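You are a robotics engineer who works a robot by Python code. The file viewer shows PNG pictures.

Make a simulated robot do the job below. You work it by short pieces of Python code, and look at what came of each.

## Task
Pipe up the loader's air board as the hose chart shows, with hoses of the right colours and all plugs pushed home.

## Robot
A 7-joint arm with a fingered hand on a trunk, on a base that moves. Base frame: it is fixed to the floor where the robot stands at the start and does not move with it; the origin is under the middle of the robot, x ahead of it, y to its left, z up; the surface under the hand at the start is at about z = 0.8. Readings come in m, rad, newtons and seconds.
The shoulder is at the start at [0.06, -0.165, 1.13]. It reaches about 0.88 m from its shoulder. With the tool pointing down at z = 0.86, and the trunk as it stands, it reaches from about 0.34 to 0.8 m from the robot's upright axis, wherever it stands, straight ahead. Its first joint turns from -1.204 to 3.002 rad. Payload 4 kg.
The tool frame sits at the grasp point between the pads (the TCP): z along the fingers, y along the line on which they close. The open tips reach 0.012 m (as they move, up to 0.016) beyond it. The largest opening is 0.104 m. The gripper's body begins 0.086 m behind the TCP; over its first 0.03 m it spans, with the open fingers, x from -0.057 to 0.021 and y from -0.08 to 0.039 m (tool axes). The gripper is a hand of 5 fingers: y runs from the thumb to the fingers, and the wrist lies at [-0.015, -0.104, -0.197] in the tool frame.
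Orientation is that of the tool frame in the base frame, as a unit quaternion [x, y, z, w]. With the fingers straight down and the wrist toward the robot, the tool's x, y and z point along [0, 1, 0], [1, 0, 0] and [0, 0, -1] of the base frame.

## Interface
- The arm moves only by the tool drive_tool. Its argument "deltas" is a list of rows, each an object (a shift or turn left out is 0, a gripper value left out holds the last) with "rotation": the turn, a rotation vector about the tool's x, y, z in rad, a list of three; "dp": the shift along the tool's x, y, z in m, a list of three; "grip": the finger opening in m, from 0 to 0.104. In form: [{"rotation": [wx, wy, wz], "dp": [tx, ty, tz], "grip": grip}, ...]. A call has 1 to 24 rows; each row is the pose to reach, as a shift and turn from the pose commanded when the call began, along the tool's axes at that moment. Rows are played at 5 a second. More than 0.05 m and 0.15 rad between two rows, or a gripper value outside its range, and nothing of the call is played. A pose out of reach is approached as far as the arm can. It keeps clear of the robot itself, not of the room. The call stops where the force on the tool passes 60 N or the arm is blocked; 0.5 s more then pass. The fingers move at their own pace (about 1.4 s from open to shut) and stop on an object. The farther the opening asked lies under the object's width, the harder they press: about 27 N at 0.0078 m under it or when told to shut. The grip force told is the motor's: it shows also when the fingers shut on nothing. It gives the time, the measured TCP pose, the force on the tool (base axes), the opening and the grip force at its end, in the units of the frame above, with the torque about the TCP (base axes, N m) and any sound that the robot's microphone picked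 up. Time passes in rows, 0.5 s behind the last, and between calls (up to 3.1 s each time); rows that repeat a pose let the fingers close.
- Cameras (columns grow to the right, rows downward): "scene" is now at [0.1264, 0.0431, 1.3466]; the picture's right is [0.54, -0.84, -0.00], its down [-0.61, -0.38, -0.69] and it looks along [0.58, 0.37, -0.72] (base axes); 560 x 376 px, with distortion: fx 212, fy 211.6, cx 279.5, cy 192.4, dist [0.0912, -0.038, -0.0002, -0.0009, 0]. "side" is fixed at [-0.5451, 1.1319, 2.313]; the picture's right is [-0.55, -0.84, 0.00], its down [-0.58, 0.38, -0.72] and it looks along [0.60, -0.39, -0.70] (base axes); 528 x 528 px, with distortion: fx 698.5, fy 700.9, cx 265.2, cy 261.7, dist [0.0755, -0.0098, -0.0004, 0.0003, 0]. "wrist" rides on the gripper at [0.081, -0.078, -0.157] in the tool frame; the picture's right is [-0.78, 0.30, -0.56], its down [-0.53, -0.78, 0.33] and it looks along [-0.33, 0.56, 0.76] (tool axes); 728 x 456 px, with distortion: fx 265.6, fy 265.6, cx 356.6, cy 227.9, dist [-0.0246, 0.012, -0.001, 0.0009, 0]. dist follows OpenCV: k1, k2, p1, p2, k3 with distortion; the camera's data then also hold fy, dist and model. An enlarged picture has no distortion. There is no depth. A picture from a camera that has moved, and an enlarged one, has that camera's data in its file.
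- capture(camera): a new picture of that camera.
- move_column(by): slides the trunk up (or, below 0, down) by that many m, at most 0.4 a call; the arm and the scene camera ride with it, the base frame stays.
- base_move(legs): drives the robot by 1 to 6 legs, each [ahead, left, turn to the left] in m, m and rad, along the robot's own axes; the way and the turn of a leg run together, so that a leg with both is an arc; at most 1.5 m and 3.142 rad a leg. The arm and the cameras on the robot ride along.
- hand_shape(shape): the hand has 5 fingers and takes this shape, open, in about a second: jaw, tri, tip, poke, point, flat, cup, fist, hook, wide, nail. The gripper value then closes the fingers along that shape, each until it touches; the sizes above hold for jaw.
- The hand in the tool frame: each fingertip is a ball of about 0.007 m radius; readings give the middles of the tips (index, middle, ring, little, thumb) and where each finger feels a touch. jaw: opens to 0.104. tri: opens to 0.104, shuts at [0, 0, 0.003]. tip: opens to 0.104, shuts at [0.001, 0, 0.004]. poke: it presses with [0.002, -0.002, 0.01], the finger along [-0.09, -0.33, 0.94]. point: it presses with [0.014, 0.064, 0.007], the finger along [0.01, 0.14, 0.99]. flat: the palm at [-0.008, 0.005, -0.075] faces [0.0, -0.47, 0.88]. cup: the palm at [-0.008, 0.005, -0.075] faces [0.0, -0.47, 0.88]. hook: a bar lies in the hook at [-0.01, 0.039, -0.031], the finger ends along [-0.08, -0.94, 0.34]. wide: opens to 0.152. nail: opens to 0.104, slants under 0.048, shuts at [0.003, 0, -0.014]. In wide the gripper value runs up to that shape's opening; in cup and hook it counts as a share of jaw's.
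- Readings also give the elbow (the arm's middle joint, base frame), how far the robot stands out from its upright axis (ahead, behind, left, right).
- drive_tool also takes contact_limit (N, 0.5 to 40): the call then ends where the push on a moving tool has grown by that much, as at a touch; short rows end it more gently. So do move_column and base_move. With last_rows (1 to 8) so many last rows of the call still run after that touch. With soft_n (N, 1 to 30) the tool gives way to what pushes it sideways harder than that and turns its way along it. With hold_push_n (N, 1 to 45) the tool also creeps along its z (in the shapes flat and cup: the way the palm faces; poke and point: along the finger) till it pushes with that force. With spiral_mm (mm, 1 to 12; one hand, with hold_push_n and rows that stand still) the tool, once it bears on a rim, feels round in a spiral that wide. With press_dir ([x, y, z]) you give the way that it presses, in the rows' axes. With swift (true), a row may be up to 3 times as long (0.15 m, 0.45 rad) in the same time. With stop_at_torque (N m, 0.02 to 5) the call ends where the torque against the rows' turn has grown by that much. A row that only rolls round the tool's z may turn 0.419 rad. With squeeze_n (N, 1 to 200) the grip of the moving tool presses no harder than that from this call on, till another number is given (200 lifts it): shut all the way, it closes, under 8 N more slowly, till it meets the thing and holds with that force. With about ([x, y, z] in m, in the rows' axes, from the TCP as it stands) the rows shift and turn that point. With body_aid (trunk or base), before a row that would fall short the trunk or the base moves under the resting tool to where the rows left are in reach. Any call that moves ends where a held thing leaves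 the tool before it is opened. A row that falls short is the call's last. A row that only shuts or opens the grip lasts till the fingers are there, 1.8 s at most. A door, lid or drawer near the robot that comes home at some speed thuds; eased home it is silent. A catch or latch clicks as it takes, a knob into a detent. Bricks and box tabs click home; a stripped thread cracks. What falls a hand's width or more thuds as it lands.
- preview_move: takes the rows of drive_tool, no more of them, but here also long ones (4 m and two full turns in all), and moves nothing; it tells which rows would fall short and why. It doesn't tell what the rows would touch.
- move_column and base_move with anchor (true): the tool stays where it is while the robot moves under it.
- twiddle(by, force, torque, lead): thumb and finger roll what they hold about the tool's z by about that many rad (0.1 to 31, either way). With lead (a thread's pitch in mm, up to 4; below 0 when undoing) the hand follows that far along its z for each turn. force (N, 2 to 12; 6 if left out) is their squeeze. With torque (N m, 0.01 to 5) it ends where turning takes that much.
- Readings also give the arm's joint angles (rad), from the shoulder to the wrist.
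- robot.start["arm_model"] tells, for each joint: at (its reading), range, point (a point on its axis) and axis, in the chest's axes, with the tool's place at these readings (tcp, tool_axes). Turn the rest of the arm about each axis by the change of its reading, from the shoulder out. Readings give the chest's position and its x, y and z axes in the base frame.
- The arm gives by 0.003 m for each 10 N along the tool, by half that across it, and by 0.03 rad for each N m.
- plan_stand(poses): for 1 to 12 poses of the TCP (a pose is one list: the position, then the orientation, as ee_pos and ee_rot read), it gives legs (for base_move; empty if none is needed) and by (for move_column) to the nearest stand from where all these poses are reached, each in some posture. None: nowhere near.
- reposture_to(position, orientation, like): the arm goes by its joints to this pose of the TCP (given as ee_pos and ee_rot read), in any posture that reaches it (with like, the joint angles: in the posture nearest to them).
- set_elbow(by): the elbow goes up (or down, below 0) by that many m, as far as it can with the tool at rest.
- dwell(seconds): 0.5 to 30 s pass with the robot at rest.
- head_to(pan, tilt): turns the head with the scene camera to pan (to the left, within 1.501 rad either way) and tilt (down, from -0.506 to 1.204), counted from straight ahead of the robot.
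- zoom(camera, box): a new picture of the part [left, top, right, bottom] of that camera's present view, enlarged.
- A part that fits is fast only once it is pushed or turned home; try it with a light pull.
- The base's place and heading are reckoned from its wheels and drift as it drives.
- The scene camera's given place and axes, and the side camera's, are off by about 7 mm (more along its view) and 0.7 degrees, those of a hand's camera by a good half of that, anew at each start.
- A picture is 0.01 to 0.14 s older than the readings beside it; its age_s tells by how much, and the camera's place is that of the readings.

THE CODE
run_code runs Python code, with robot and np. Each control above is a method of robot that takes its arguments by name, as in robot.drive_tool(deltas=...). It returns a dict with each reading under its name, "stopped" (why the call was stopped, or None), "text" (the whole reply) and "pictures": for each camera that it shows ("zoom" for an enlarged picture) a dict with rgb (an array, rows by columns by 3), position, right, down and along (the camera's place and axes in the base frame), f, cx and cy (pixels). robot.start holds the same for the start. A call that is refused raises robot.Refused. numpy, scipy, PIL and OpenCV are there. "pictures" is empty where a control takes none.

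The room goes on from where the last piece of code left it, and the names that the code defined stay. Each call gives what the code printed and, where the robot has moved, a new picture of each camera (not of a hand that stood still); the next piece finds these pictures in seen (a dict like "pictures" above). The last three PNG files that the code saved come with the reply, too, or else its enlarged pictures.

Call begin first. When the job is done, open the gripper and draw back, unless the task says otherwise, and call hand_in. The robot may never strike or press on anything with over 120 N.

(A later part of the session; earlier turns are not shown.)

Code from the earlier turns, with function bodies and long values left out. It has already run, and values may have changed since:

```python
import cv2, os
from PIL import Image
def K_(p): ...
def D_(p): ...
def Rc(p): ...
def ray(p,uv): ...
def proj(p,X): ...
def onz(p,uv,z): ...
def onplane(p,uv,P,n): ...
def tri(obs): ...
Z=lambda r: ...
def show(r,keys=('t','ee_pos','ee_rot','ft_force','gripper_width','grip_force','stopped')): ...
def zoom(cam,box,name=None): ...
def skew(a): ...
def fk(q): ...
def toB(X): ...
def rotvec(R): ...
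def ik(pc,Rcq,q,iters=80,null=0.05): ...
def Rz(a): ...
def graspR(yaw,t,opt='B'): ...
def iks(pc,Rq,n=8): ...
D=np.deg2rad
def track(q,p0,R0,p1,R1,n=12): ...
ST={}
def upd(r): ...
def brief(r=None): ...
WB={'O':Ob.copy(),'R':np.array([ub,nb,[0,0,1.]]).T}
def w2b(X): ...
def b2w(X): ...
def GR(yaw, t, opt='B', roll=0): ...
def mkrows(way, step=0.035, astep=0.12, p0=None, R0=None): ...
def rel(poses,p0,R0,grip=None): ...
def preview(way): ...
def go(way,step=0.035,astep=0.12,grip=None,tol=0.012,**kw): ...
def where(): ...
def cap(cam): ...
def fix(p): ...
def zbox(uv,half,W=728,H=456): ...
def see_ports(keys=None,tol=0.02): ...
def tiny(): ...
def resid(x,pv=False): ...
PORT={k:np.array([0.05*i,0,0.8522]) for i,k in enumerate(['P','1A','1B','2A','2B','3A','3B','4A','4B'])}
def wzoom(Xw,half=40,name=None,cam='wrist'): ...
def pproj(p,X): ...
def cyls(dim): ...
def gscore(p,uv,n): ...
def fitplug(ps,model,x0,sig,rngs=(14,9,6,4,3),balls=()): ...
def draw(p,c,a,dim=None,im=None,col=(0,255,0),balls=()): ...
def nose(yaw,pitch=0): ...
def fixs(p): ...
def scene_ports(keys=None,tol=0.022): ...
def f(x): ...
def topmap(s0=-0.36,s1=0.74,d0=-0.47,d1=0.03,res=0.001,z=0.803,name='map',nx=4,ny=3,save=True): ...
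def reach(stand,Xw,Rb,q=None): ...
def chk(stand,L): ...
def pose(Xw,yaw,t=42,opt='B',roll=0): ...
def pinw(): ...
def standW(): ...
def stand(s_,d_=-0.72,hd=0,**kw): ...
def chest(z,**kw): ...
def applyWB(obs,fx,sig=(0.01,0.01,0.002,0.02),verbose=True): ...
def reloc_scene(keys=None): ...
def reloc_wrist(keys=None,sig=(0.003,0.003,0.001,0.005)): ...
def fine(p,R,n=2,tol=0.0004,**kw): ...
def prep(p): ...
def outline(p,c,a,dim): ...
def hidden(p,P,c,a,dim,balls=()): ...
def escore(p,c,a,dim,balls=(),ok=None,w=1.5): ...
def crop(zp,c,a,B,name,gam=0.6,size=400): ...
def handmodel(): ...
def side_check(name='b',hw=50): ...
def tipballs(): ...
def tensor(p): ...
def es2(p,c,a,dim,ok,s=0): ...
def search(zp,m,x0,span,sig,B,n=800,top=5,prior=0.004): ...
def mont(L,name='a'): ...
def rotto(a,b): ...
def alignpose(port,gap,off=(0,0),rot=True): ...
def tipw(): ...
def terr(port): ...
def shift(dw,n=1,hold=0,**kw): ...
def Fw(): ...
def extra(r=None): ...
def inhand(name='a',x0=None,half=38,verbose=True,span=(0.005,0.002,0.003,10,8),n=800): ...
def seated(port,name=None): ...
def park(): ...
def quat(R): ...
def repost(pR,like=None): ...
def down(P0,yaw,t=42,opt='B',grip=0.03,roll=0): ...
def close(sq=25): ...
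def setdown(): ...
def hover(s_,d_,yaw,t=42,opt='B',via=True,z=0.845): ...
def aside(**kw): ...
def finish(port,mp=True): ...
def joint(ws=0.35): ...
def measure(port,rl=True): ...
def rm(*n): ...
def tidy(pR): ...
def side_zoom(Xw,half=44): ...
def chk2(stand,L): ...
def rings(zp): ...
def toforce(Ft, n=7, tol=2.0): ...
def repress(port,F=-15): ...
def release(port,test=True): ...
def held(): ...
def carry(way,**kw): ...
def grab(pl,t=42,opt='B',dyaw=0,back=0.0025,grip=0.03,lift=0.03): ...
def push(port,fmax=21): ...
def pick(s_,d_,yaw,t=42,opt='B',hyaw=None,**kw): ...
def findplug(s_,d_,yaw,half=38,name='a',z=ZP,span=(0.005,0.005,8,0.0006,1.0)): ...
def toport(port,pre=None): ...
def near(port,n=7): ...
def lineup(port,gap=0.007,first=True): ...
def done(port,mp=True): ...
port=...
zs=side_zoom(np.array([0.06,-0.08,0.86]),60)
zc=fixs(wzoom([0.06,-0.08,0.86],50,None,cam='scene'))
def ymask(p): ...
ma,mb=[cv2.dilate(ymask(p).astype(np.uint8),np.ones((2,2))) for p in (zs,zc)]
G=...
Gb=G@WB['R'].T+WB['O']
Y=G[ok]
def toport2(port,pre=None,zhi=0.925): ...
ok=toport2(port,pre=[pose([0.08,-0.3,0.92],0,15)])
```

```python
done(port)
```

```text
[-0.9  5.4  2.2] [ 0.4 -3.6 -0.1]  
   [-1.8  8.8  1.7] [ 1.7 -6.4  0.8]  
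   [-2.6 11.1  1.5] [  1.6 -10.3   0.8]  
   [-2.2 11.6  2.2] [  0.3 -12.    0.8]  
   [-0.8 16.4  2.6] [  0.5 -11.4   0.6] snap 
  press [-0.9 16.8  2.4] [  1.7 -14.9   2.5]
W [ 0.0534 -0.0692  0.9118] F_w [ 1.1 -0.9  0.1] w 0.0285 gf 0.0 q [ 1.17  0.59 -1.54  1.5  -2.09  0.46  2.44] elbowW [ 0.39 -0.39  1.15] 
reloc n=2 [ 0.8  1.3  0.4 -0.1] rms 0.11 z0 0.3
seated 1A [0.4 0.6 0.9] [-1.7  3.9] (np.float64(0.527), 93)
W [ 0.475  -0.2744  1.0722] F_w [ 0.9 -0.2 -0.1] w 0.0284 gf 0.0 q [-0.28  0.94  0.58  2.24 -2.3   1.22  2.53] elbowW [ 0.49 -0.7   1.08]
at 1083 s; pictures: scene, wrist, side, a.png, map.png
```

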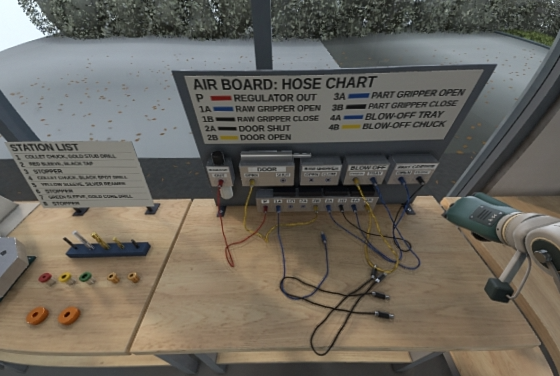

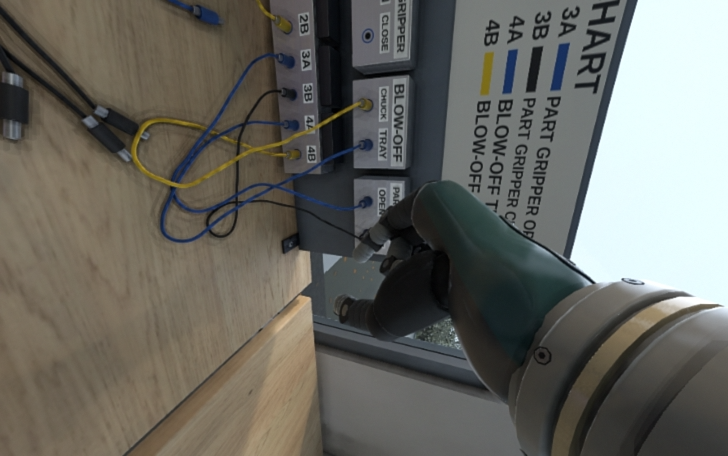

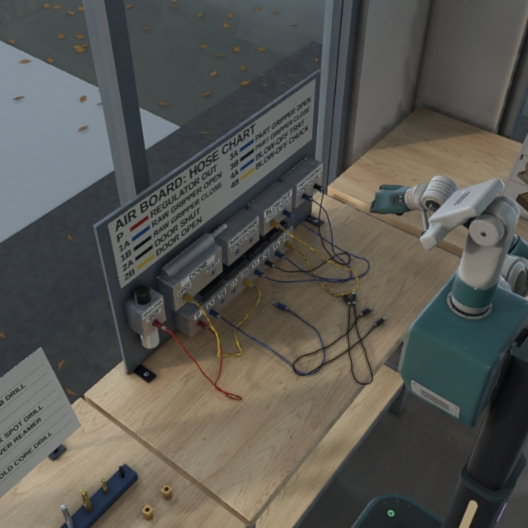

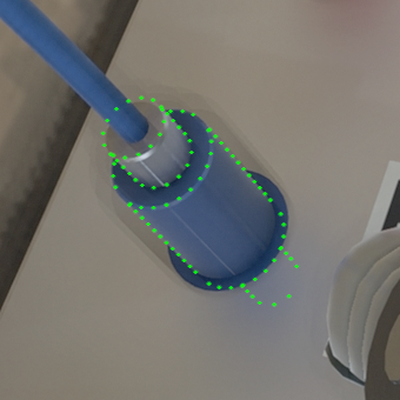

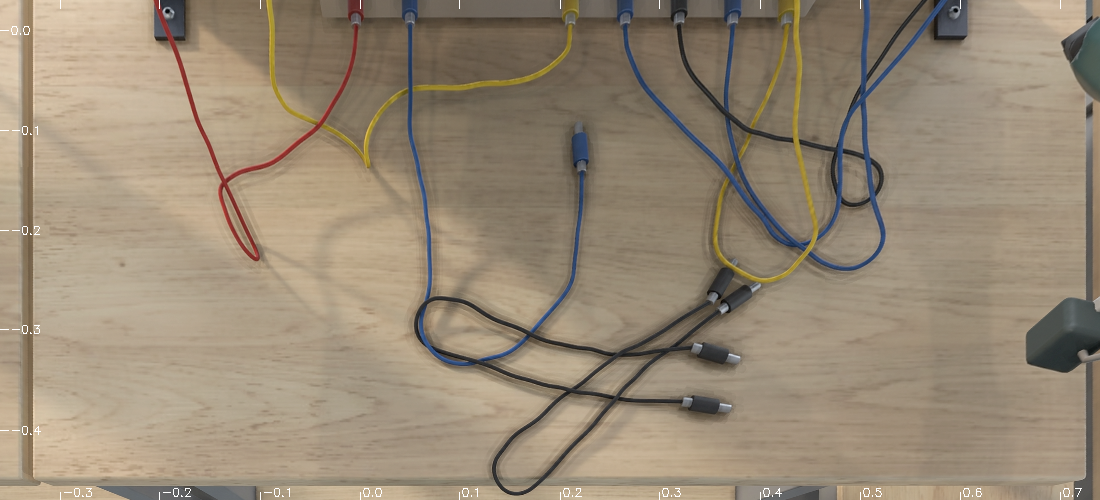

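```python
tidy(pose([0.35,-0.25,1.0],-50,20));go([pose([0.36,-0.24,0.95],-50,15)]);where()
reloc_wrist(near('2A',9),sig=(0.01,0.01,0.001,0.01))
wzoom([0.31,-0.31,0.805],85,'a');
pa=findplug(0.359,-0.251,-32,name=None);o1=ST['img'];pb=findplug(0.377,-0.267,-55,name=None);mont([o1,ST['img']],'b')
```

```text
W [ 0.2989 -0.2521  1.0837] F_w [ 0.2  0.2 -0.1] w 0.0284 gf 0.0 q [ 0.96  1.49 -1.04  2.42  0.76 -0.88 -0.03] elbowW [ 0.55 -0.62  1.25] 
W [ 0.3606 -0.2414  0.9526] F_w [ 0.1 -1.2  0.3] w 0.0284 gf 0.1 q [ 0.81  1.44 -1.13  2.02  1.11 -0.66 -0.07] elbowW [ 0.55 -0.61  1.23] 
reloc n=3 [-0.2 -3.3 -0.9 -2.2] rms 0.14 z0 -0.6
plug [  0.3592  -0.2493 -30.5305   0.807    0.5276] (np.float64(0.467), 100)
plug [  0.3747  -0.2645 -54.9792   0.8069  -0.1196] (np.float64(0.422), 100)
at 1092 s; pictures: scene, wrist, side, a.png, b.png
```

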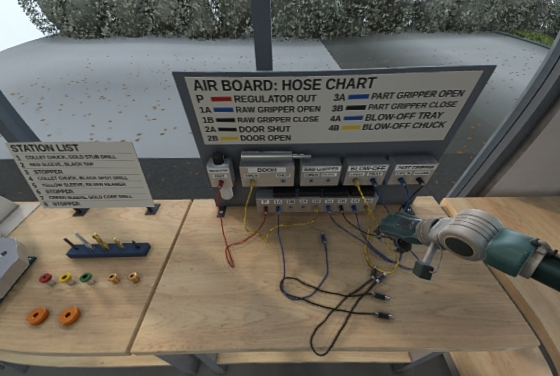

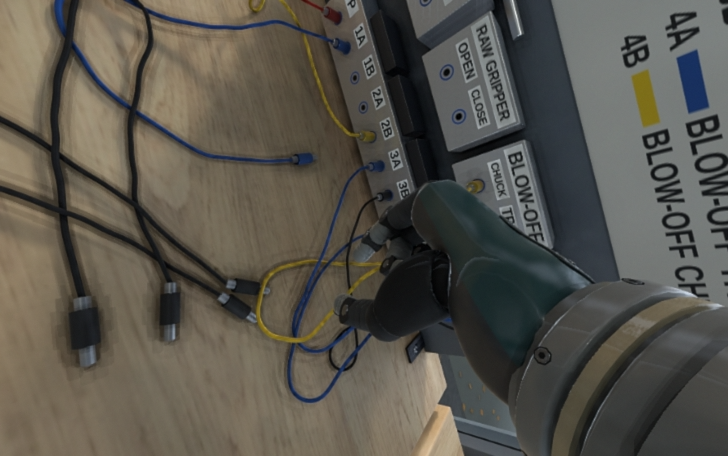

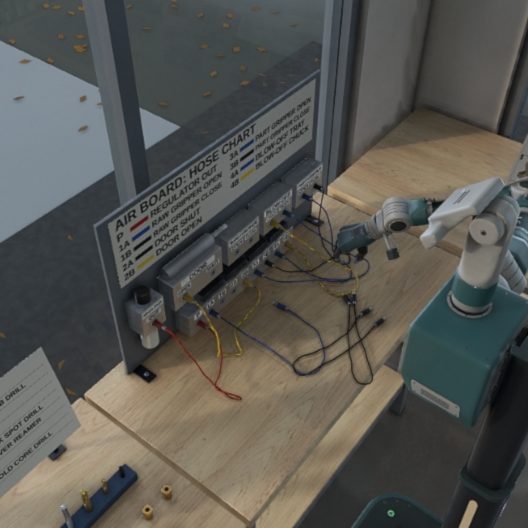

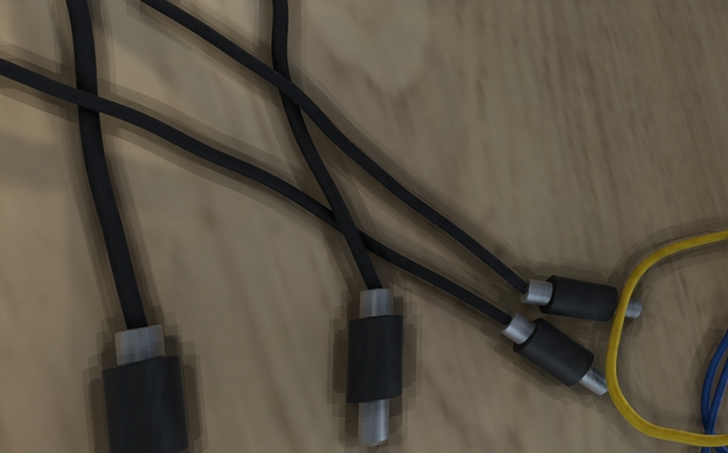

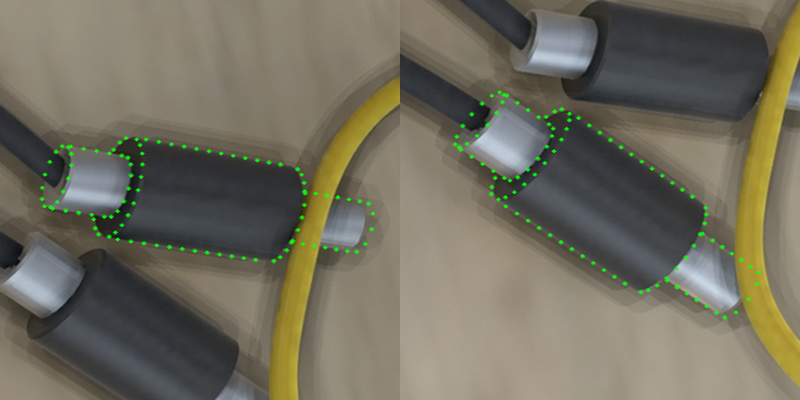

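```python
go([pose([0.36,-0.3,0.97],-90,35)]);where()
if pick(0.354,-0.323,-102,grip=0.028):
    if carry([pose([0.33,-0.3,0.88],-80),pose([0.24,-0.25,0.92],-35)],contact_limit=4):
        port='1B';ok=toport2(port,pre=[pose([0.14,-0.22,0.93],-8)]);print(ok)
```

```text
W [ 0.3597 -0.2994  0.9739] F_w [ 0.2 -0.7  1.5] w 0.0284 gf 0.0 q [ 0.75  1.22 -1.17  2.36  0.28 -1.66  0.89] elbowW [ 0.53 -0.56  1.18] 
W [ 0.3532 -0.3232  0.846 ] F_w [-0.2 -0.3 -0.3] w 0.0301 gf 0.0 q [ 0.59  0.96 -1.34  2.08 -0.01 -1.81  1.1 ] elbowW [ 0.48 -0.54  1.1 ] 
plug [   0.3516   -0.3202 -105.8255    0.8071   -0.2296] (np.float64(0.479), 94)
down [ 1.1 -1.7  1. ] [ 0.1 -0.4  2.9] True
closed 0.0049 24.7 [0.1 1.1 2.7]
W [ 0.3482 -0.3183  0.8402] F_w [-0.7  0.1  0.6] w 0.0061 gf 11.0 q [ 0.6   0.91 -1.34  2.02  0.01 -1.86  1.13] elbowW [ 0.47 -0.53  1.08] 
inhand along,left,up [ 1.4  1.2 -1.7] pitch,yaw [-0.9  1.2] (np.float64(0.547), 67)
W [ 0.2389 -0.2524  0.9252] F_w [-0.1 -0.8 -1. ] w 0.0056 gf 11.2 q [ 0.83  1.18 -1.46  2.28  0.03 -0.91  0.39] elbowW [ 0.53 -0.55  1.17] 
W [ 0.0994 -0.1018  0.9281] F_w [0.8 0.1 0.5] w 0.0056 gf 11.5 q [ 1.46  0.73 -1.96  1.67  0.87 -0.22 -0.36] elbowW [ 0.43 -0.4   1.23] 
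reloc n=2 [-0.5  1.2  0.6 -0. ] rms 0.09 z0 0.0
W [ 0.0995 -0.0511  0.8568] F_w [ 0.7  0.5 -0.4] w 0.0056 gf 11.2 q [ 1.42  0.52 -2.14  1.31  1.01  0.03 -0.41] elbowW [ 0.37 -0.37  1.21] 
reloc: too few 1
inhand along,left,up [ 4.5 -0.1 -1.1] pitch,yaw [ 1.3 -1.7] (np.float64(0.461), 64)
reloc: too few 1
joint [ 2.4 -1.4 -2. ] [-0.4 -0.1] [ 0.1 -0.2] w 0.41 s 0.59 (27.75, -9.0)
  err [  0.9 -12.4  -3.3] [-1.4 -1.9]
reloc: too few 1
joint [ 2.3 -0.3 -1.9] [ 0.9 -1.8] [-0.4 -0.5] w 0.47 s 0.47 (27.75, -9.25)
  err [-0.8 -5.9  1.3] [ 0.2 -0.7]
reloc: too few 1
joint [ 2.5 -1.5 -2.1] [ 0.3 -1. ] [-0.1 -0.4] w 0.45 s 0.46 (27.75, -9.25)
  err [ 0.8 -5.1  0.6] [-0.5 -1.2]
reloc: too few 1
joint [ 2.8 -0.6 -2.1] [ 1.3 -2.4] [-0.1 -0.3] w 0.46 s 0.45 (27.75, -9.0)
  err [ 0.2 -4.6 -0.4] [ 0.8 -0.2]
lined 1B [ 0.2 -4.6 -0.4] [ 0.8 -0.2] [-0.1 -0.2 -1. ]
True
at 1122 s; pictures: scene, wrist, side, l.png
```

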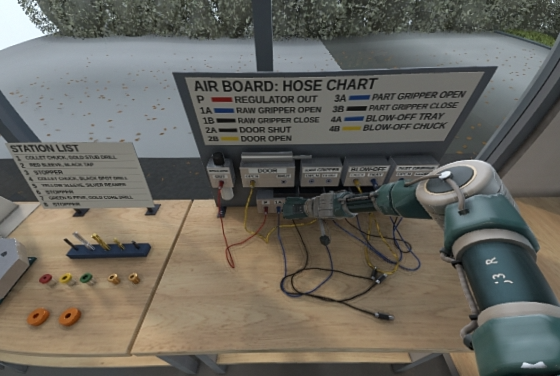

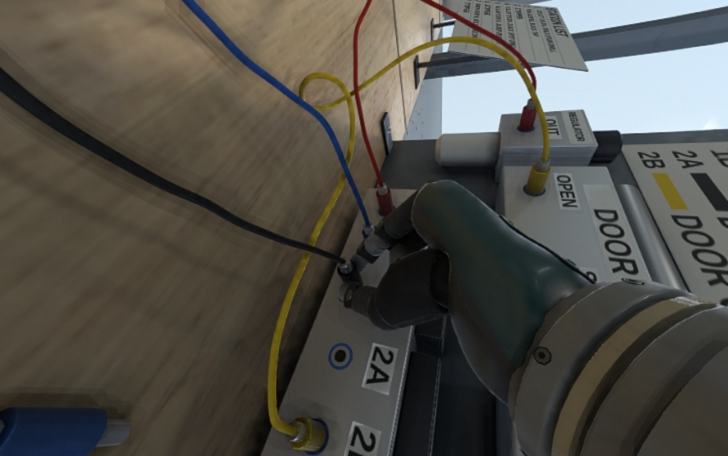

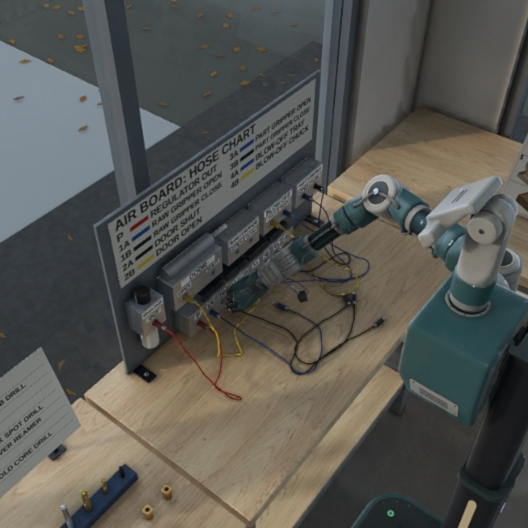

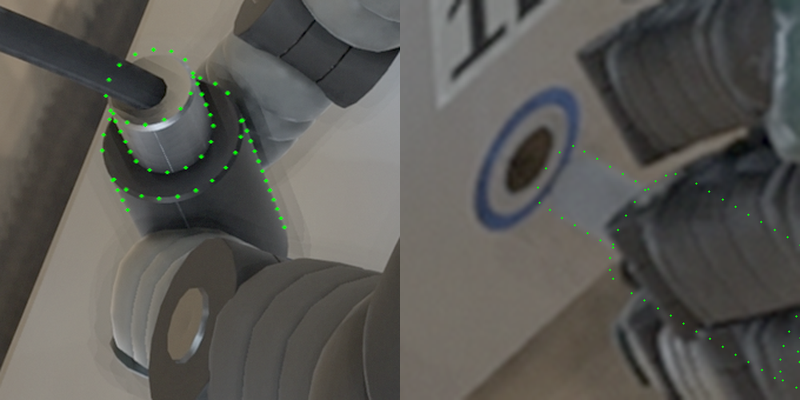

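```python
def reloc_wrist(keys=None,sig=(0.003,0.003,0.001,0.005)):
    o=see_ports(keys,tol=0.012)
    if len(o)>=2: applyWB(o,fix,sig=sig)
    elif len(o)==1: applyWB(o,fix,sig=(min(sig[0],0.004),min(sig[1],0.004),0.0015,0.0005))
    else: print('reloc: too few',len(o))
measure(port)
if lineup(port,first=False): rm('l');done(port)
```

```text
reloc n=1 [-0.9 -0.2  0.   0. ] rms 0.05 z0 0.0
joint [ 3.  -0.3 -2.3] [ 0.8 -1.8] [-0.1 -0.4] w 0.46 s 0.46 (28.75, -10.25)
  err [ 0.7 -4.3 -0.9] [ 0.3 -0.7]
reloc n=1 [ 0.3  0.  -0.1 -0. ] rms 0.02 z0 -0.1
joint [ 3.1 -0.9 -2.6] [ 1.  -1.8] [-0.3 -0.6] w 0.47 s 0.48 (28.25, -10.0)
  err [-0.5 -5.  -0.5] [ 0.3 -0.5]
lined 1B [-0.5 -5.  -0.5] [ 0.3 -0.5] [ 0.5 -0.9  0.8]
   [ 1.7  6.4 -1. ] [-0.1 -3.5  0.2]  
   [-0.4  9.7 -1. ] [-0.3 -5.5  0. ]  
   [-0.3 11.6 -0.8] [ 0.3 -9.   1.1]  
   [ 1.4 13.1 -1.7] [  1.2 -13.4   1.6]  
   [ 1.4 17.  -2. ] [  1.  -12.    0.4] snap 
  press [ 1.4 17.3 -2.2] [  1.5 -14.4   1.4]
W [ 0.1028 -0.0704  0.9145] F_w [ 0.5  0.4 -0.6] w 0.0299 gf 0.1 q [ 1.61  0.56 -2.26  1.48  0.63  0.02  0.08] elbowW [ 0.39 -0.37  1.27] 
reloc n=2 [ 0.8 -0.2  1.1  0. ] rms 0.15 z0 1.0
seated 1B [0.4 1.  0.6] [-2.6  3.6] (np.float64(0.49), 94)
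W [ 0.4788 -0.2689  1.0726] F_w [-0.4  0.  -0.4] w 0.0299 gf 0.2 q [ 1.79  1.81 -1.89  2.24  0.82 -0.78 -0.14] elbowW [ 0.55 -0.72  1.25]
at 1144 s; pictures: scene, wrist, side, a.png, map.png
```

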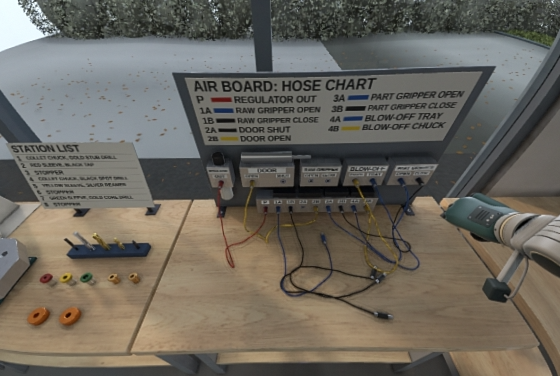

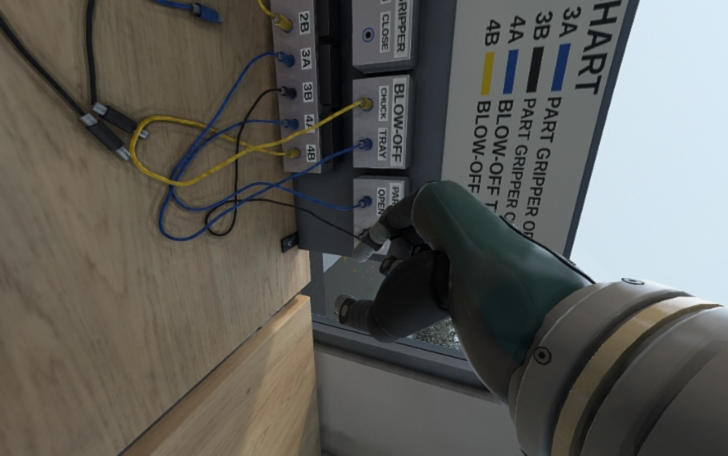

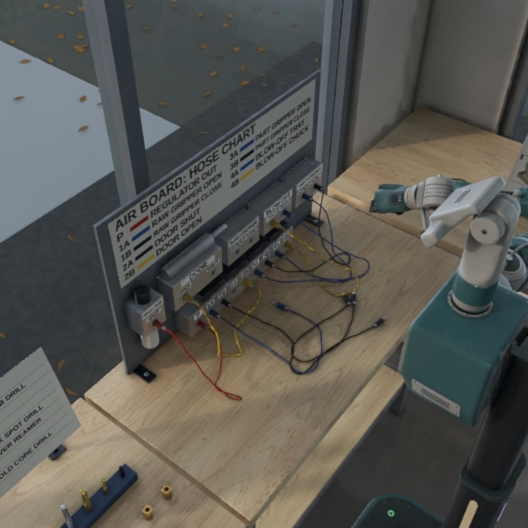

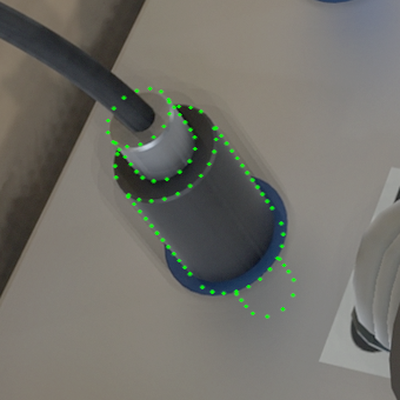

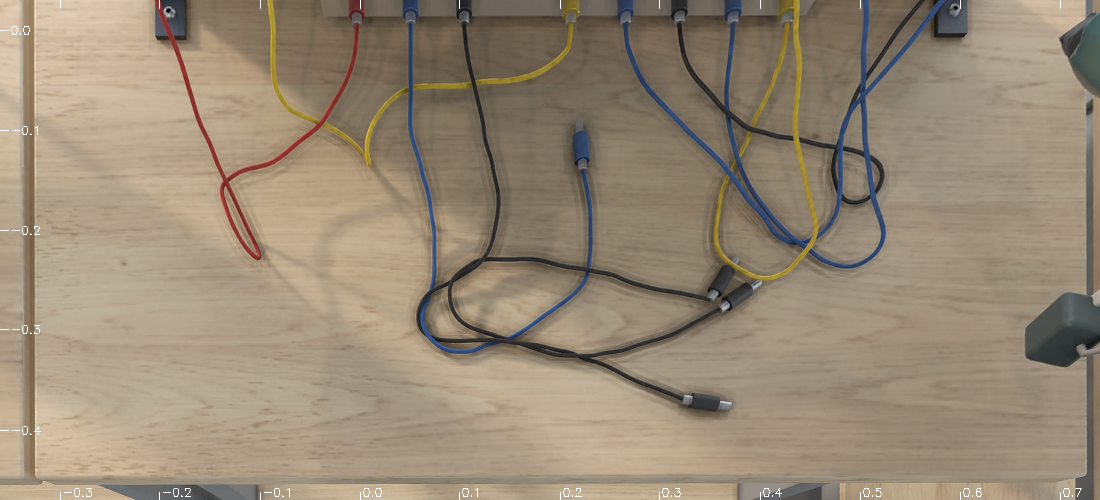

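```python
go([pose([0.36,-0.26,0.97],-60,15)]);reloc_wrist(near('2A',9),sig=(0.01,0.01,0.001,0.01))
pa=findplug(0.359,-0.25,-31,name=None);pb=findplug(0.375,-0.265,-55,name=None)
r=upd(robot.hand_shape(shape='poke'));print(r['fingertips'])
fdir=np.array([-0.09,-0.33,0.94]);fdir/=np.linalg.norm(fdir);R0=GR(-75,0);Rp=rotto(R0@fdir,np.array([0,0,-1.]))@R0
tipc=np.array(r['fingertips'][0])
def ppose(X): return (w2b(X)-Rp@tipc,Rp)
n2=np.array([-np.sin(D(pb[2])),np.cos(D(pb[2]))]);l2=np.array([-n2[1],n2[0]])
G0=pb[:2]+0.013*n2+0.0138*l2;print(G0)
go([ppose([*G0,0.9]),ppose([*G0,0.85])],step=0.02);where();print(ST['r']['fingertips'])
wzoom([*G0,0.815],55,'a');
```

```text
reloc n=2 [ 1.1 -4.6 -0.9 -1.1] rms 0.31 z0 0.1
plug [  0.3586  -0.2476 -31.9477   0.807   -0.2452] (np.float64(0.477), 98)
plug [  0.3744  -0.2626 -54.775    0.8069  -0.3892] (np.float64(0.427), 100)
[[0.0017, 0.0061, 0.0046], [-0.0092, -0.0034, -0.0454], [-0.0249, -0.0071, -0.0518], [-0.0388, -0.0085, -0.055], [0.0098, 0.0001, -0.0383]]
[ 0.3771 -0.2438]
W [ 0.3811 -0.2498  0.8518] F_w [ 0.4 -1.  -0.2] w 0.0001 gf 0.2 q [ 0.97  1.43 -1.79  1.82 -1.16 -0.23  2.6 ] elbowW [ 0.55 -0.6   1.23] 
[[0.0032, -0.0011, 0.0026], [-0.0088, -0.0037, -0.0471], [-0.0255, -0.0066, -0.0553], [-0.038, -0.0083, -0.0623], [0.006, -0.0022, -0.0418]]
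at 1149 s; pictures: scene, wrist, side, a.png
```

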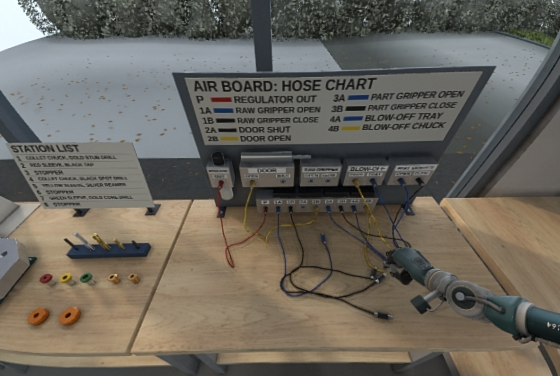

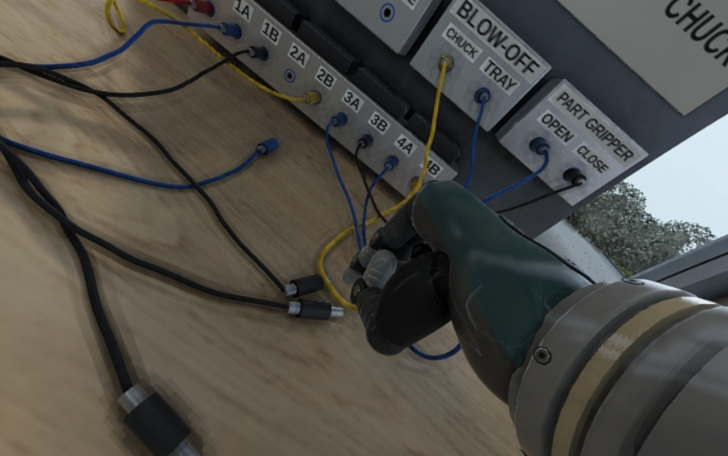

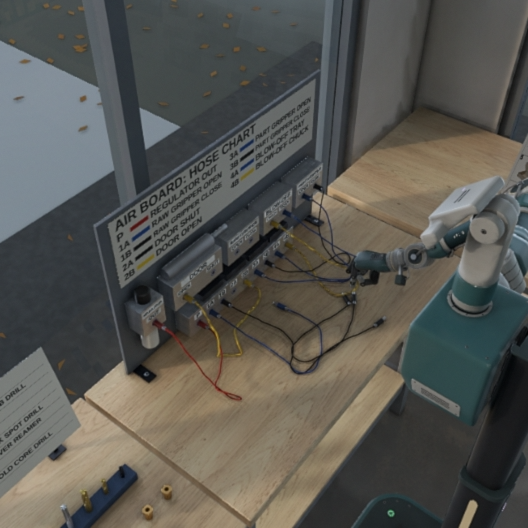

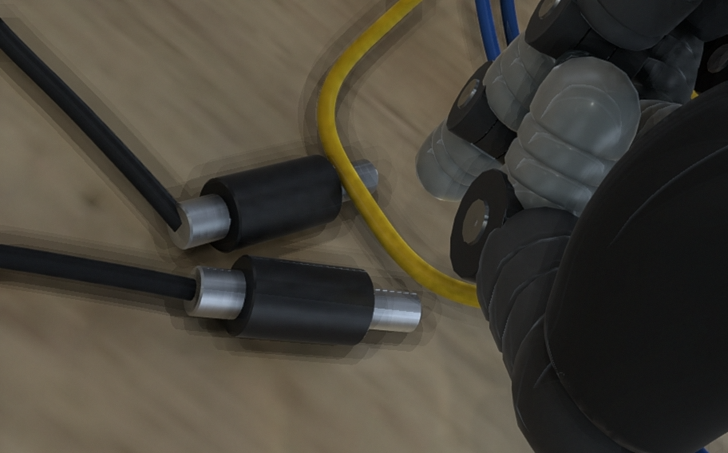

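```python
tipc=np.array(ST['r']['fingertips'][0])
def tipW(): return b2w(ST['p']+ST['R']@tipc)
pb=findplug(0.375,-0.263,-55,name=None)
n2=np.array([-np.sin(D(pb[2])),np.cos(D(pb[2]))]);l2=np.array([-n2[1],n2[0]]);G0=pb[:2]+0.003*n2+0.0112*l2
go([ppose([*G0,0.828])],step=0.006,contact_limit=3);print(tipW(),G0)
e=np.array([*G0,0.824])-tipW();shift(e,n=2,contact_limit=2)
r=shift([0,0,-0.014],n=14,contact_limit=2);print(tipW(),Fw(),bool(r['stopped']))
dz=max(tipW()[2]-0.810,0)
r=shift([*(-0.008*l2),-dz*0.6],n=6,contact_limit=5);print(tipW(),Fw(),bool(r['stopped']))
dz=max(tipW()[2]-0.810,0)
r=shift([*(-0.03*l2-0.004*n2),-dz],n=12,contact_limit=5);print(tipW(),Fw(),bool(r['stopped']))
shift([*(0.003*l2),0.04],n=4);wzoom([*G0,0.81],60,'a');
```

```text
plug [  0.3739  -0.262  -54.0322   0.8069  -1.7257] (np.float64(0.456), 98)
[ 0.3686 -0.2517  0.8288] [ 0.3698 -0.2511]
[ 0.3687 -0.25    0.8105] [ 0.7 -0.4 -0.4] False
[ 0.3742 -0.2569  0.8098] [-0.3  0.1  0.9] False
[ 0.3887 -0.2831  0.8104] [ 1.1 -0.1 -0.2] False
at 1161 s; pictures: scene, wrist, side, a.png
```

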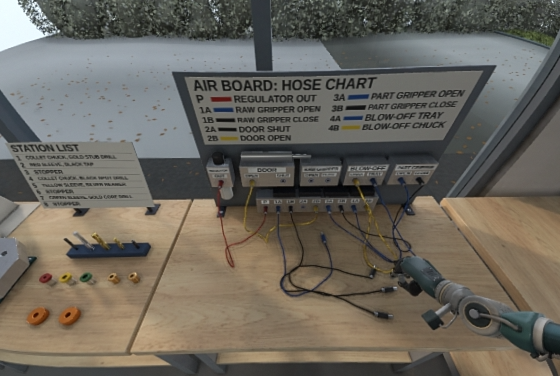

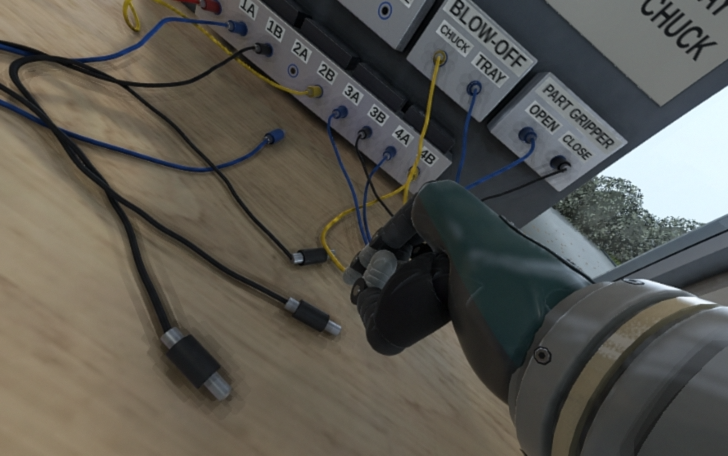

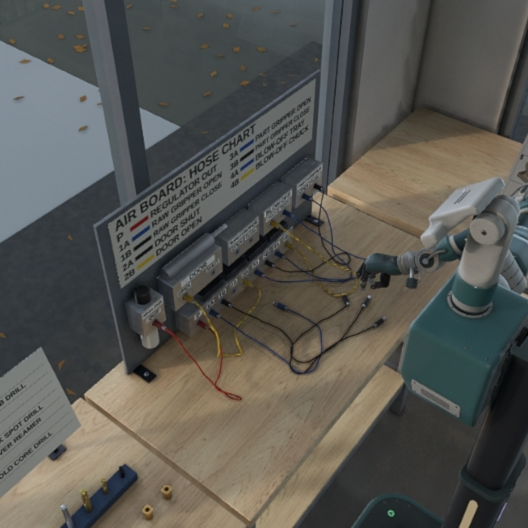

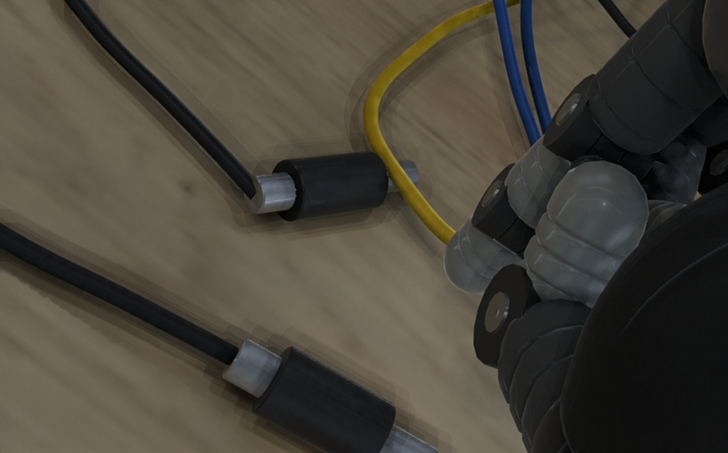

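```python
go([ppose([0.37,-0.28,0.95])]);r=upd(robot.hand_shape(shape='tip'));upd(robot.drive_tool(deltas=[{'grip':0.03}]))
tidy(pose([0.35,-0.27,1.0],-35));where()
if pick(0.357,-0.247,-36,lift=0.004):
    n=np.array([-np.sin(D(ST['pl'][2])),np.cos(D(ST['pl'][2]))]);shift([*(-0.045*n),0.004],n=6)
    if carry([pose([0.31,-0.29,0.88],-30)]):
        port='2A';ok=toport2(port,pre=[pose([0.2,-0.24,0.93],-8)]);print(ok)
```

```text
W [ 0.3489 -0.2714  1.0054] F_w [-0.2  0.7  0.7] w 0.031 gf 0.0 q [ 0.25  1.67 -0.74  2.36  0.28 -0.54  0.31] elbowW [ 0.56 -0.65  1.29] 
W [ 0.3548 -0.2498  0.8489] F_w [-0.1  0.7 -0.1] w 0.031 gf 0.0 q [ 0.09  1.27 -0.8   1.99 -0.1  -0.46  0.32] elbowW [ 0.54 -0.63  1.16] 
plug [  0.3572  -0.2436 -34.5655   0.8071   0.0996] (np.float64(0.488), 94)
down [-0.4  1.8  0.8] [-1.   0.8  0.7] True
closed 0.0091 24.8 [0.1 1.2 2.9]
W [ 0.355  -0.2446  0.8155] F_w [-0.5 -0.5  0.3] w 0.0088 gf 11.2 q [ 0.07  1.18 -0.8   1.88 -0.17 -0.39  0.32] elbowW [ 0.52 -0.64  1.13] 
inhand along,left,up [-0.8  1.4 -2.6] pitch,yaw [ 1.4 -3.6] (np.float64(0.517), 69)
W [ 0.3079 -0.2919  0.8814] F_w [-0.8 -0.2  0.2] w 0.0083 gf 11.7 q [-0.02  1.35 -0.74  2.2  -0.14 -0.51  0.33] elbowW [ 0.54 -0.65  1.18] 
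W [ 0.1492 -0.1026  0.9275] F_w [ 0.6 -0.1 -0.4] w 0.0077 gf 11.7 q [ 0.98  0.86 -1.32  1.67  1.25 -0.48 -1.08] elbowW [ 0.46 -0.46  1.14] 
reloc n=2 [-0.4  5.2 -0.2 -0.1] rms 0.09 z0 -0.1
W [ 0.1521 -0.0514  0.8562] F_w [ 0.2 -0.7  0.1] w 0.0071 gf 11.6 q [ 0.91  0.66 -1.27  1.29  1.58 -0.43 -1.56] elbowW [ 0.41 -0.44  1.1 ] 
reloc: too few 0
inhand along,left,up [-2.2  0.4 -1.6] pitch,yaw [-2.2  0.9] (np.float64(0.438), 70)
reloc: too few 0
joint [-1.9 -0.8 -3.4] [-0.5 -1.4] [ 0.2 -0.1] w 0.45 s 0.53 (27.75, -7.0)
  err [ 0.9 -9.3 -0.9] [1.9 1.8]
reloc: too few 0
joint [-2.8  0.1 -2.2] [-1.6  0.5] [0.5 0.3] w 0.48 s 0.43 (27.75, -7.25)
  err [-1.2 -5.5  1.3] [0.1 0.6]
reloc: too few 0
joint [-2.1 -0.4 -3. ] [-1.3 -0.2] [0.3 0.4] w 0.49 s 0.39 (27.75, -7.25)
  err [-0.1 -4.9 -0.7] [0.8 1. ]
lined 2A [-0.1 -4.9 -0.7] [0.8 1. ] [-0.5 -0.7  0.4]
True
at 1192 s; pictures: scene, wrist, side, l.png
```

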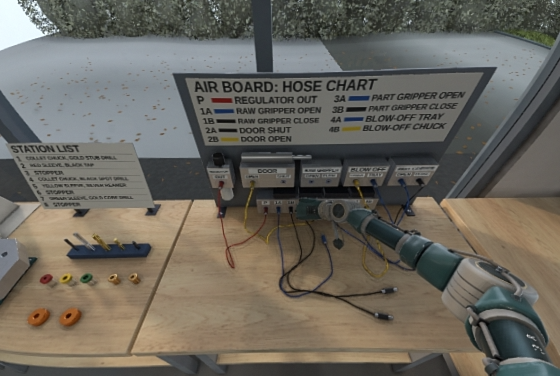

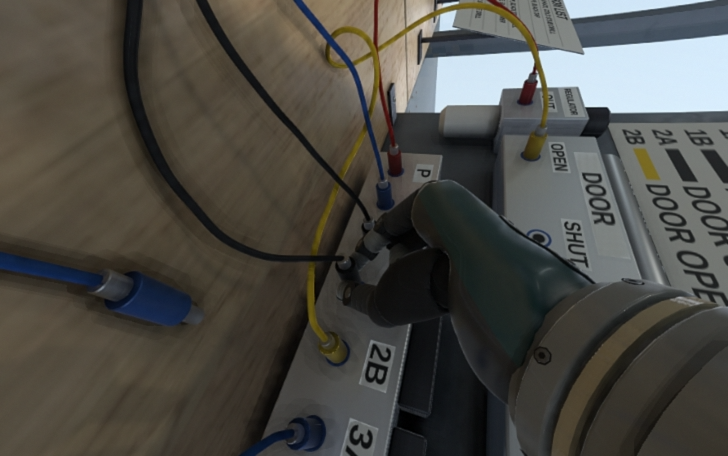

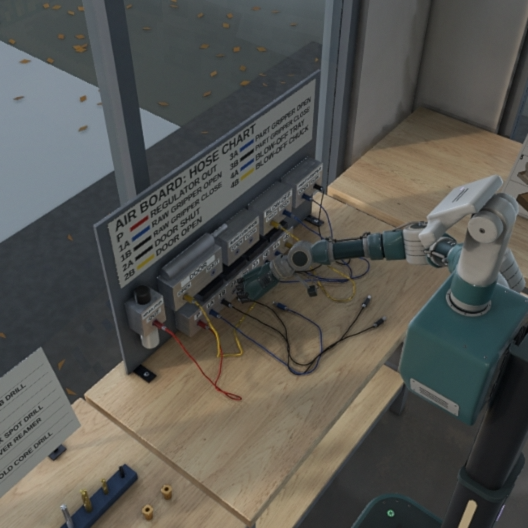

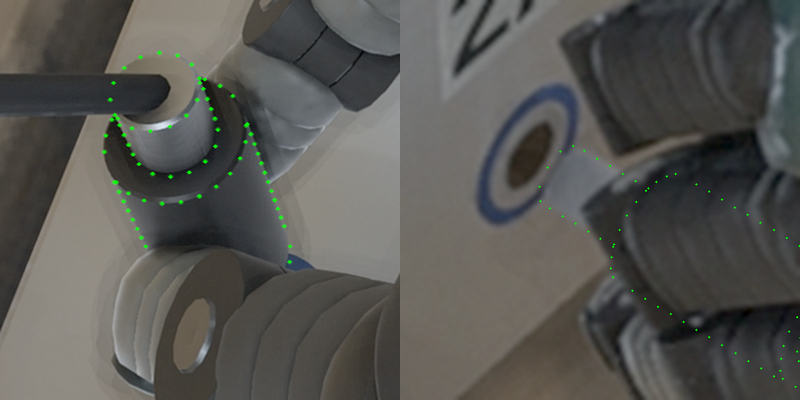

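```python
done(port)
```

```text
[-0.4  7.2  0.5] [-0.6 -4.4 -1. ]  
   [-0.8 10.1  0. ] [-0.6 -7.7 -0.2]  
   [-0.3 11.3  0.6] [ -1.1 -11.6   1.1]  
   [ 0.8 14.1 -0.2] [ -1.1 -10.3   0.2] snap 
  press [ 0.6 14.2 -0.2] [ -0.2 -14.1   0.8]
W [ 0.1489 -0.0678  0.9138] F_w [ 0.9 -1.  -0.1] w 0.0275 gf 0.0 q [ 0.98  0.77 -1.31  1.5   1.35 -0.43 -1.25] elbowW [ 0.44 -0.45  1.13] 
reloc n=1 [-2.1 -0.2 -0.9  0. ] rms 0.10 z0 -0.9
seated 2A [-0.9  0.2 -0. ] [-0.9 -0.5] (np.float64(0.505), 92)
W [ 0.4822 -0.2718  1.0702] F_w [0.4 0.1 0.9] w 0.0275 gf 0.2 q [ 0.78  1.84 -1.08  2.24  0.65 -0.57  0.2 ] elbowW [ 0.55 -0.71  1.33]
at 1213 s; pictures: scene, wrist, side, a.png, map.png
```

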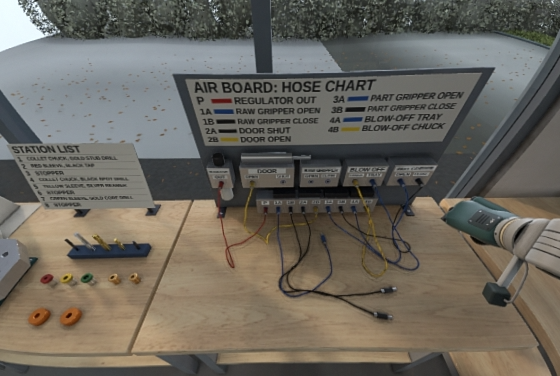

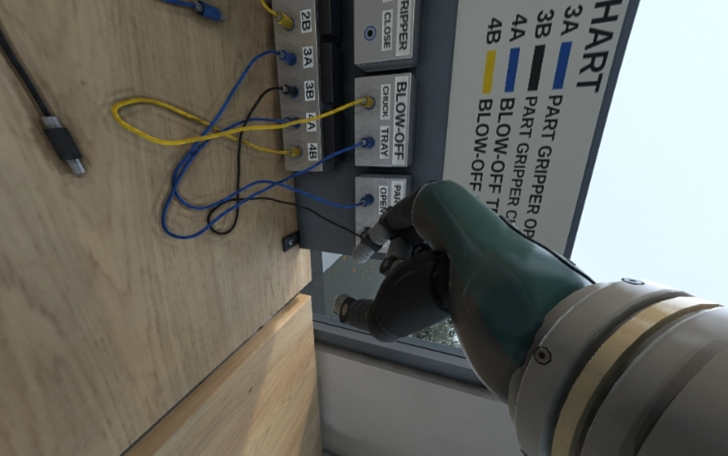

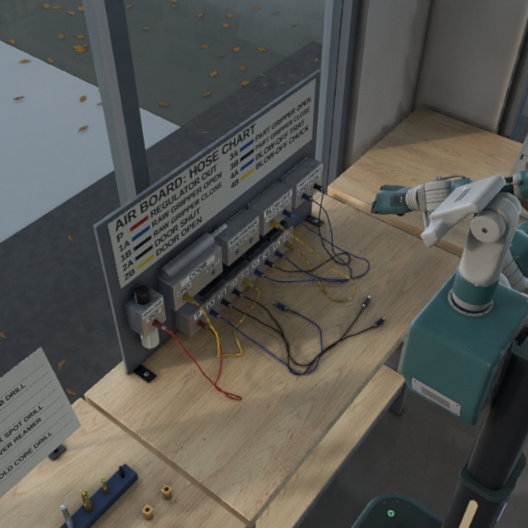

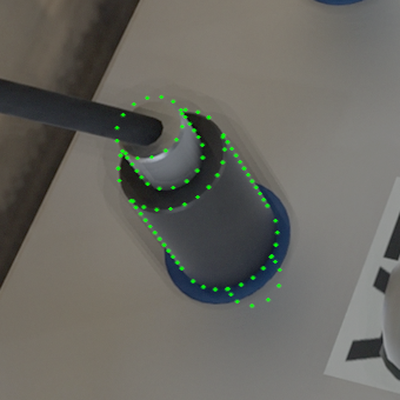

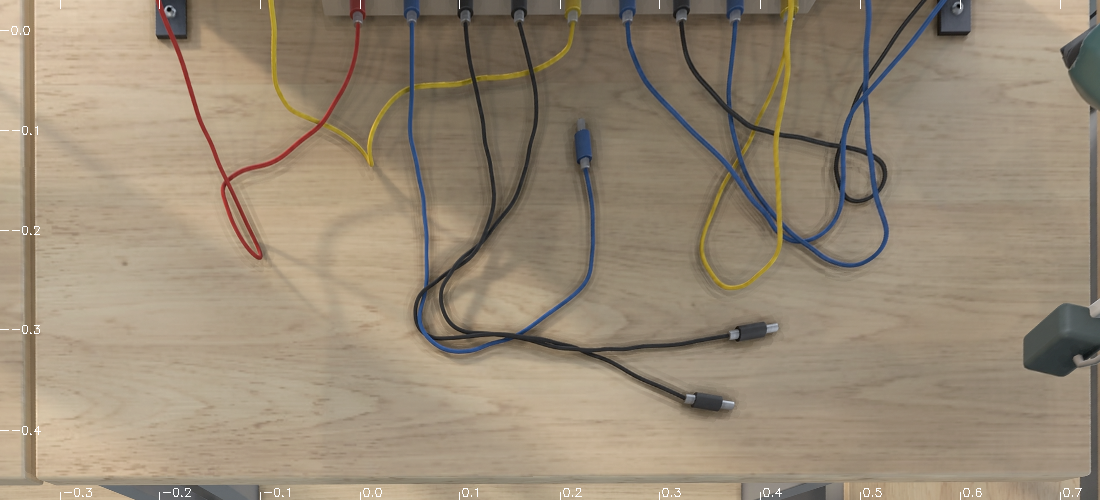

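```python
tidy(pose([0.38,-0.28,1.0],-78))
if pick(0.389,-0.302,-79):
    if carry([pose([0.36,-0.29,0.9],-65),pose([0.25,-0.25,1.0],-30)],contact_limit=4):
        if carry([pose([0.1,-0.2,1.03],-5)],contact_limit=3):
            port='DS';ok=toport(port);print(ok)
            a=wzoom([0.12,-0.2,0.86],75,'a',cam='side')
```

```text
W [ 0.3866 -0.3022  0.8505] F_w [-0.2  0.5 -0.1] w 0.0302 gf 0.1 q [ 0.53  1.18 -1.35  2.11 -0.15 -1.34  0.94] elbowW [ 0.52 -0.59  1.15] 
plug [  0.3883  -0.3013 -79.5053   0.8073  -0.7084] (np.float64(0.522), 94)
down [-0.   0.6  2.2] [ 0.2 -0.4 -0.1] True
closed 0.0068 25.1 [0.1 0.5 0.5]
W [ 0.3842 -0.3027  0.8415] F_w [ 0.6  0.7 -0.2] w 0.0067 gf 24.5 q [ 0.51  1.16 -1.34  2.08 -0.17 -1.34  0.94] elbowW [ 0.52 -0.59  1.14] 
inhand along,left,up [ 2.9  1.9 -1.8] pitch,yaw [-0.3  1.8] (np.float64(0.547), 67)
W [ 0.2498 -0.2494  1.0036] F_w [-0.7 -0.3 -0.6] w 0.0066 gf 25.0 q [ 0.84  1.31 -1.23  2.37  0.36 -0.84  0.13] elbowW [ 0.54 -0.58  1.21] 
W [ 0.0993 -0.2016  1.0326] F_w [0.  0.  0.4] w 0.0058 gf 25.6 q [ 1.12  0.93 -1.34  2.18  0.75 -0.8  -0.32] elbowW [ 0.48 -0.46  1.18] 
W [ 0.0704 -0.1248  1.0206] F_w [-0.  -0.4 -0.6] w 0.0058 gf 25.2 q [ 1.22  0.77 -1.42  1.84  1.03 -0.65 -0.64] elbowW [ 0.44 -0.42  1.19] 
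reloc n=2 [1.1 1.1 0.8 1.9] rms 0.21 z0 -0.2
W [ 0.0702 -0.0618  0.997 ] F_w [-0.9 -0.4 -0.1] w 0.0052 gf 24.8 q [ 1.23  0.66 -1.44  1.57  1.2  -0.55 -0.86] elbowW [ 0.41 -0.4   1.18] 
reloc n=1 [-0.6 -0.5 -0.3  0. ] rms 0.03 z0 -0.4
inhand along,left,up [ 5.2  0.8 -1.4] pitch,yaw [2.5 8.3] (np.float64(0.484), 67)
reloc n=1 [ 2.1 -0.1  0.3  0. ] rms 0.10 z0 -0.1
joint [ 2.4 -1.6 -2.9] [-0.1 -0.5] [-0.6 -0.5] w 0.46 s 0.20 (28.0, -8.5)
  err [  2.8 -12.3  -3.9] [ 8.5 -2.7]
reloc n=1 [-0.6  0.4  0.6 -0. ] rms 0.08 z0 0.5
joint [ 2.8 -1.9 -1.9] [ 1.4 -1.7] [ 0.1 -0. ] w 0.49 s 0.41 (29.75, -8.25)
  err [ 2.2 -5.8  1.7] [1.3 1.4]
reloc n=1 [-0.4 -0.  -0.1  0. ] rms 0.03 z0 0.3
joint [ 1.1  0.5 -2. ] [ 1.1 -0.4] [0.1 0. ] w 0.49 s 0.42 (30.25, -9.25)
  err [-0.3 -5.2  0.2] [-0.   1.1]
lined DS [-0.3 -5.2  0.2] [-0.   1.1] [-1.1  0.3 -0.5]
True
at 1253 s; pictures: scene, wrist, side, l.png, a.png
```

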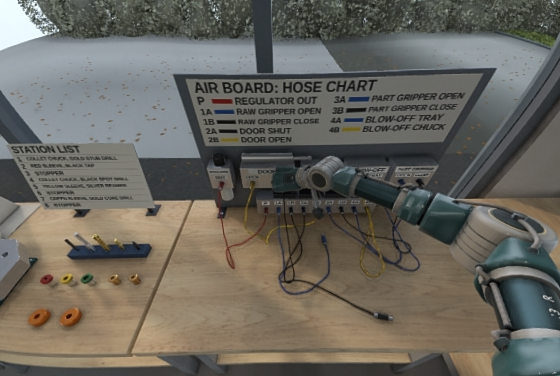

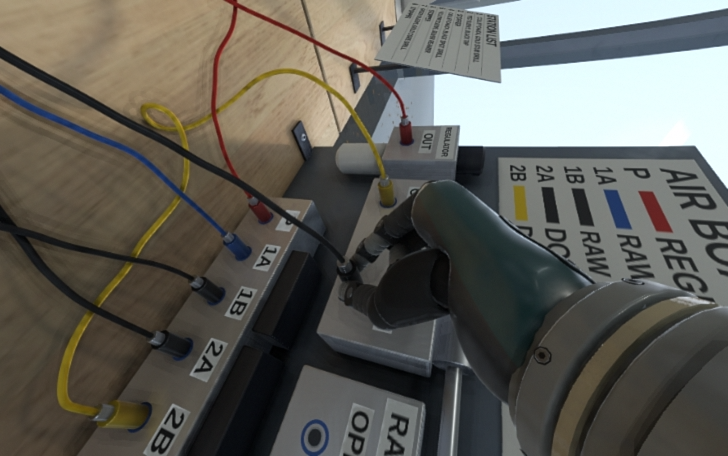

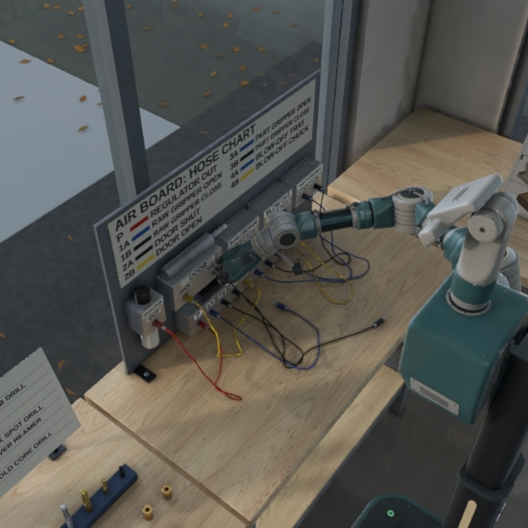

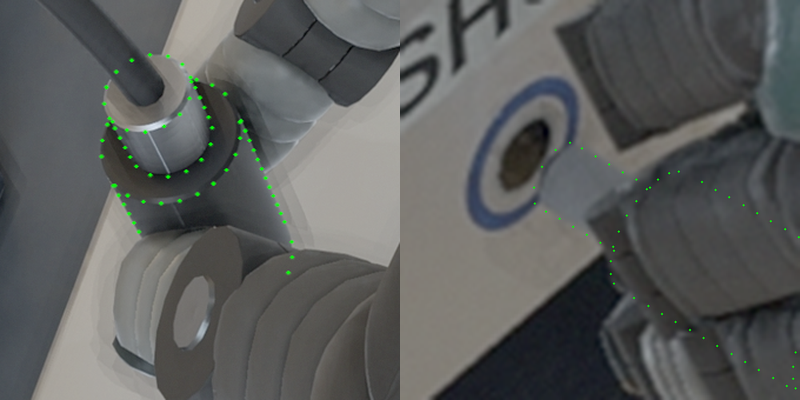

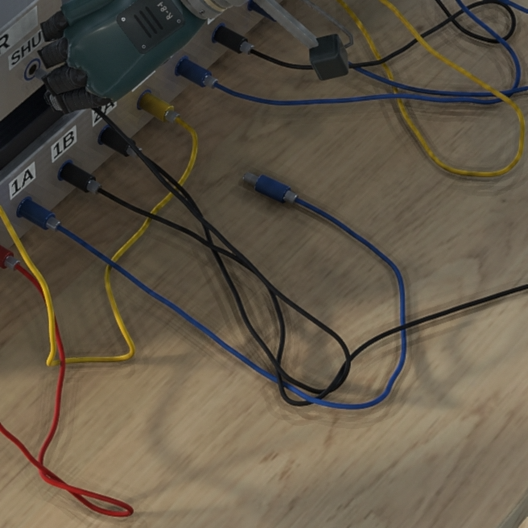

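```python
a=wzoom([0.11,-0.225,0.82],42,None,cam='scene');b=wzoom([0.1,-0.24,0.82],44,None,cam='side')
g=lambda im:(255*(im/255.)**0.6).astype(np.uint8)
Image.fromarray(g(a['rgb'][:,130:430])).resize((600,750),Image.LANCZOS).save('a.png');Image.fromarray(g(b['rgb'])).resize((700,700),Image.LANCZOS).save('b.png')
```

```text
at 1253 s; pictures: a.png, b.png
```

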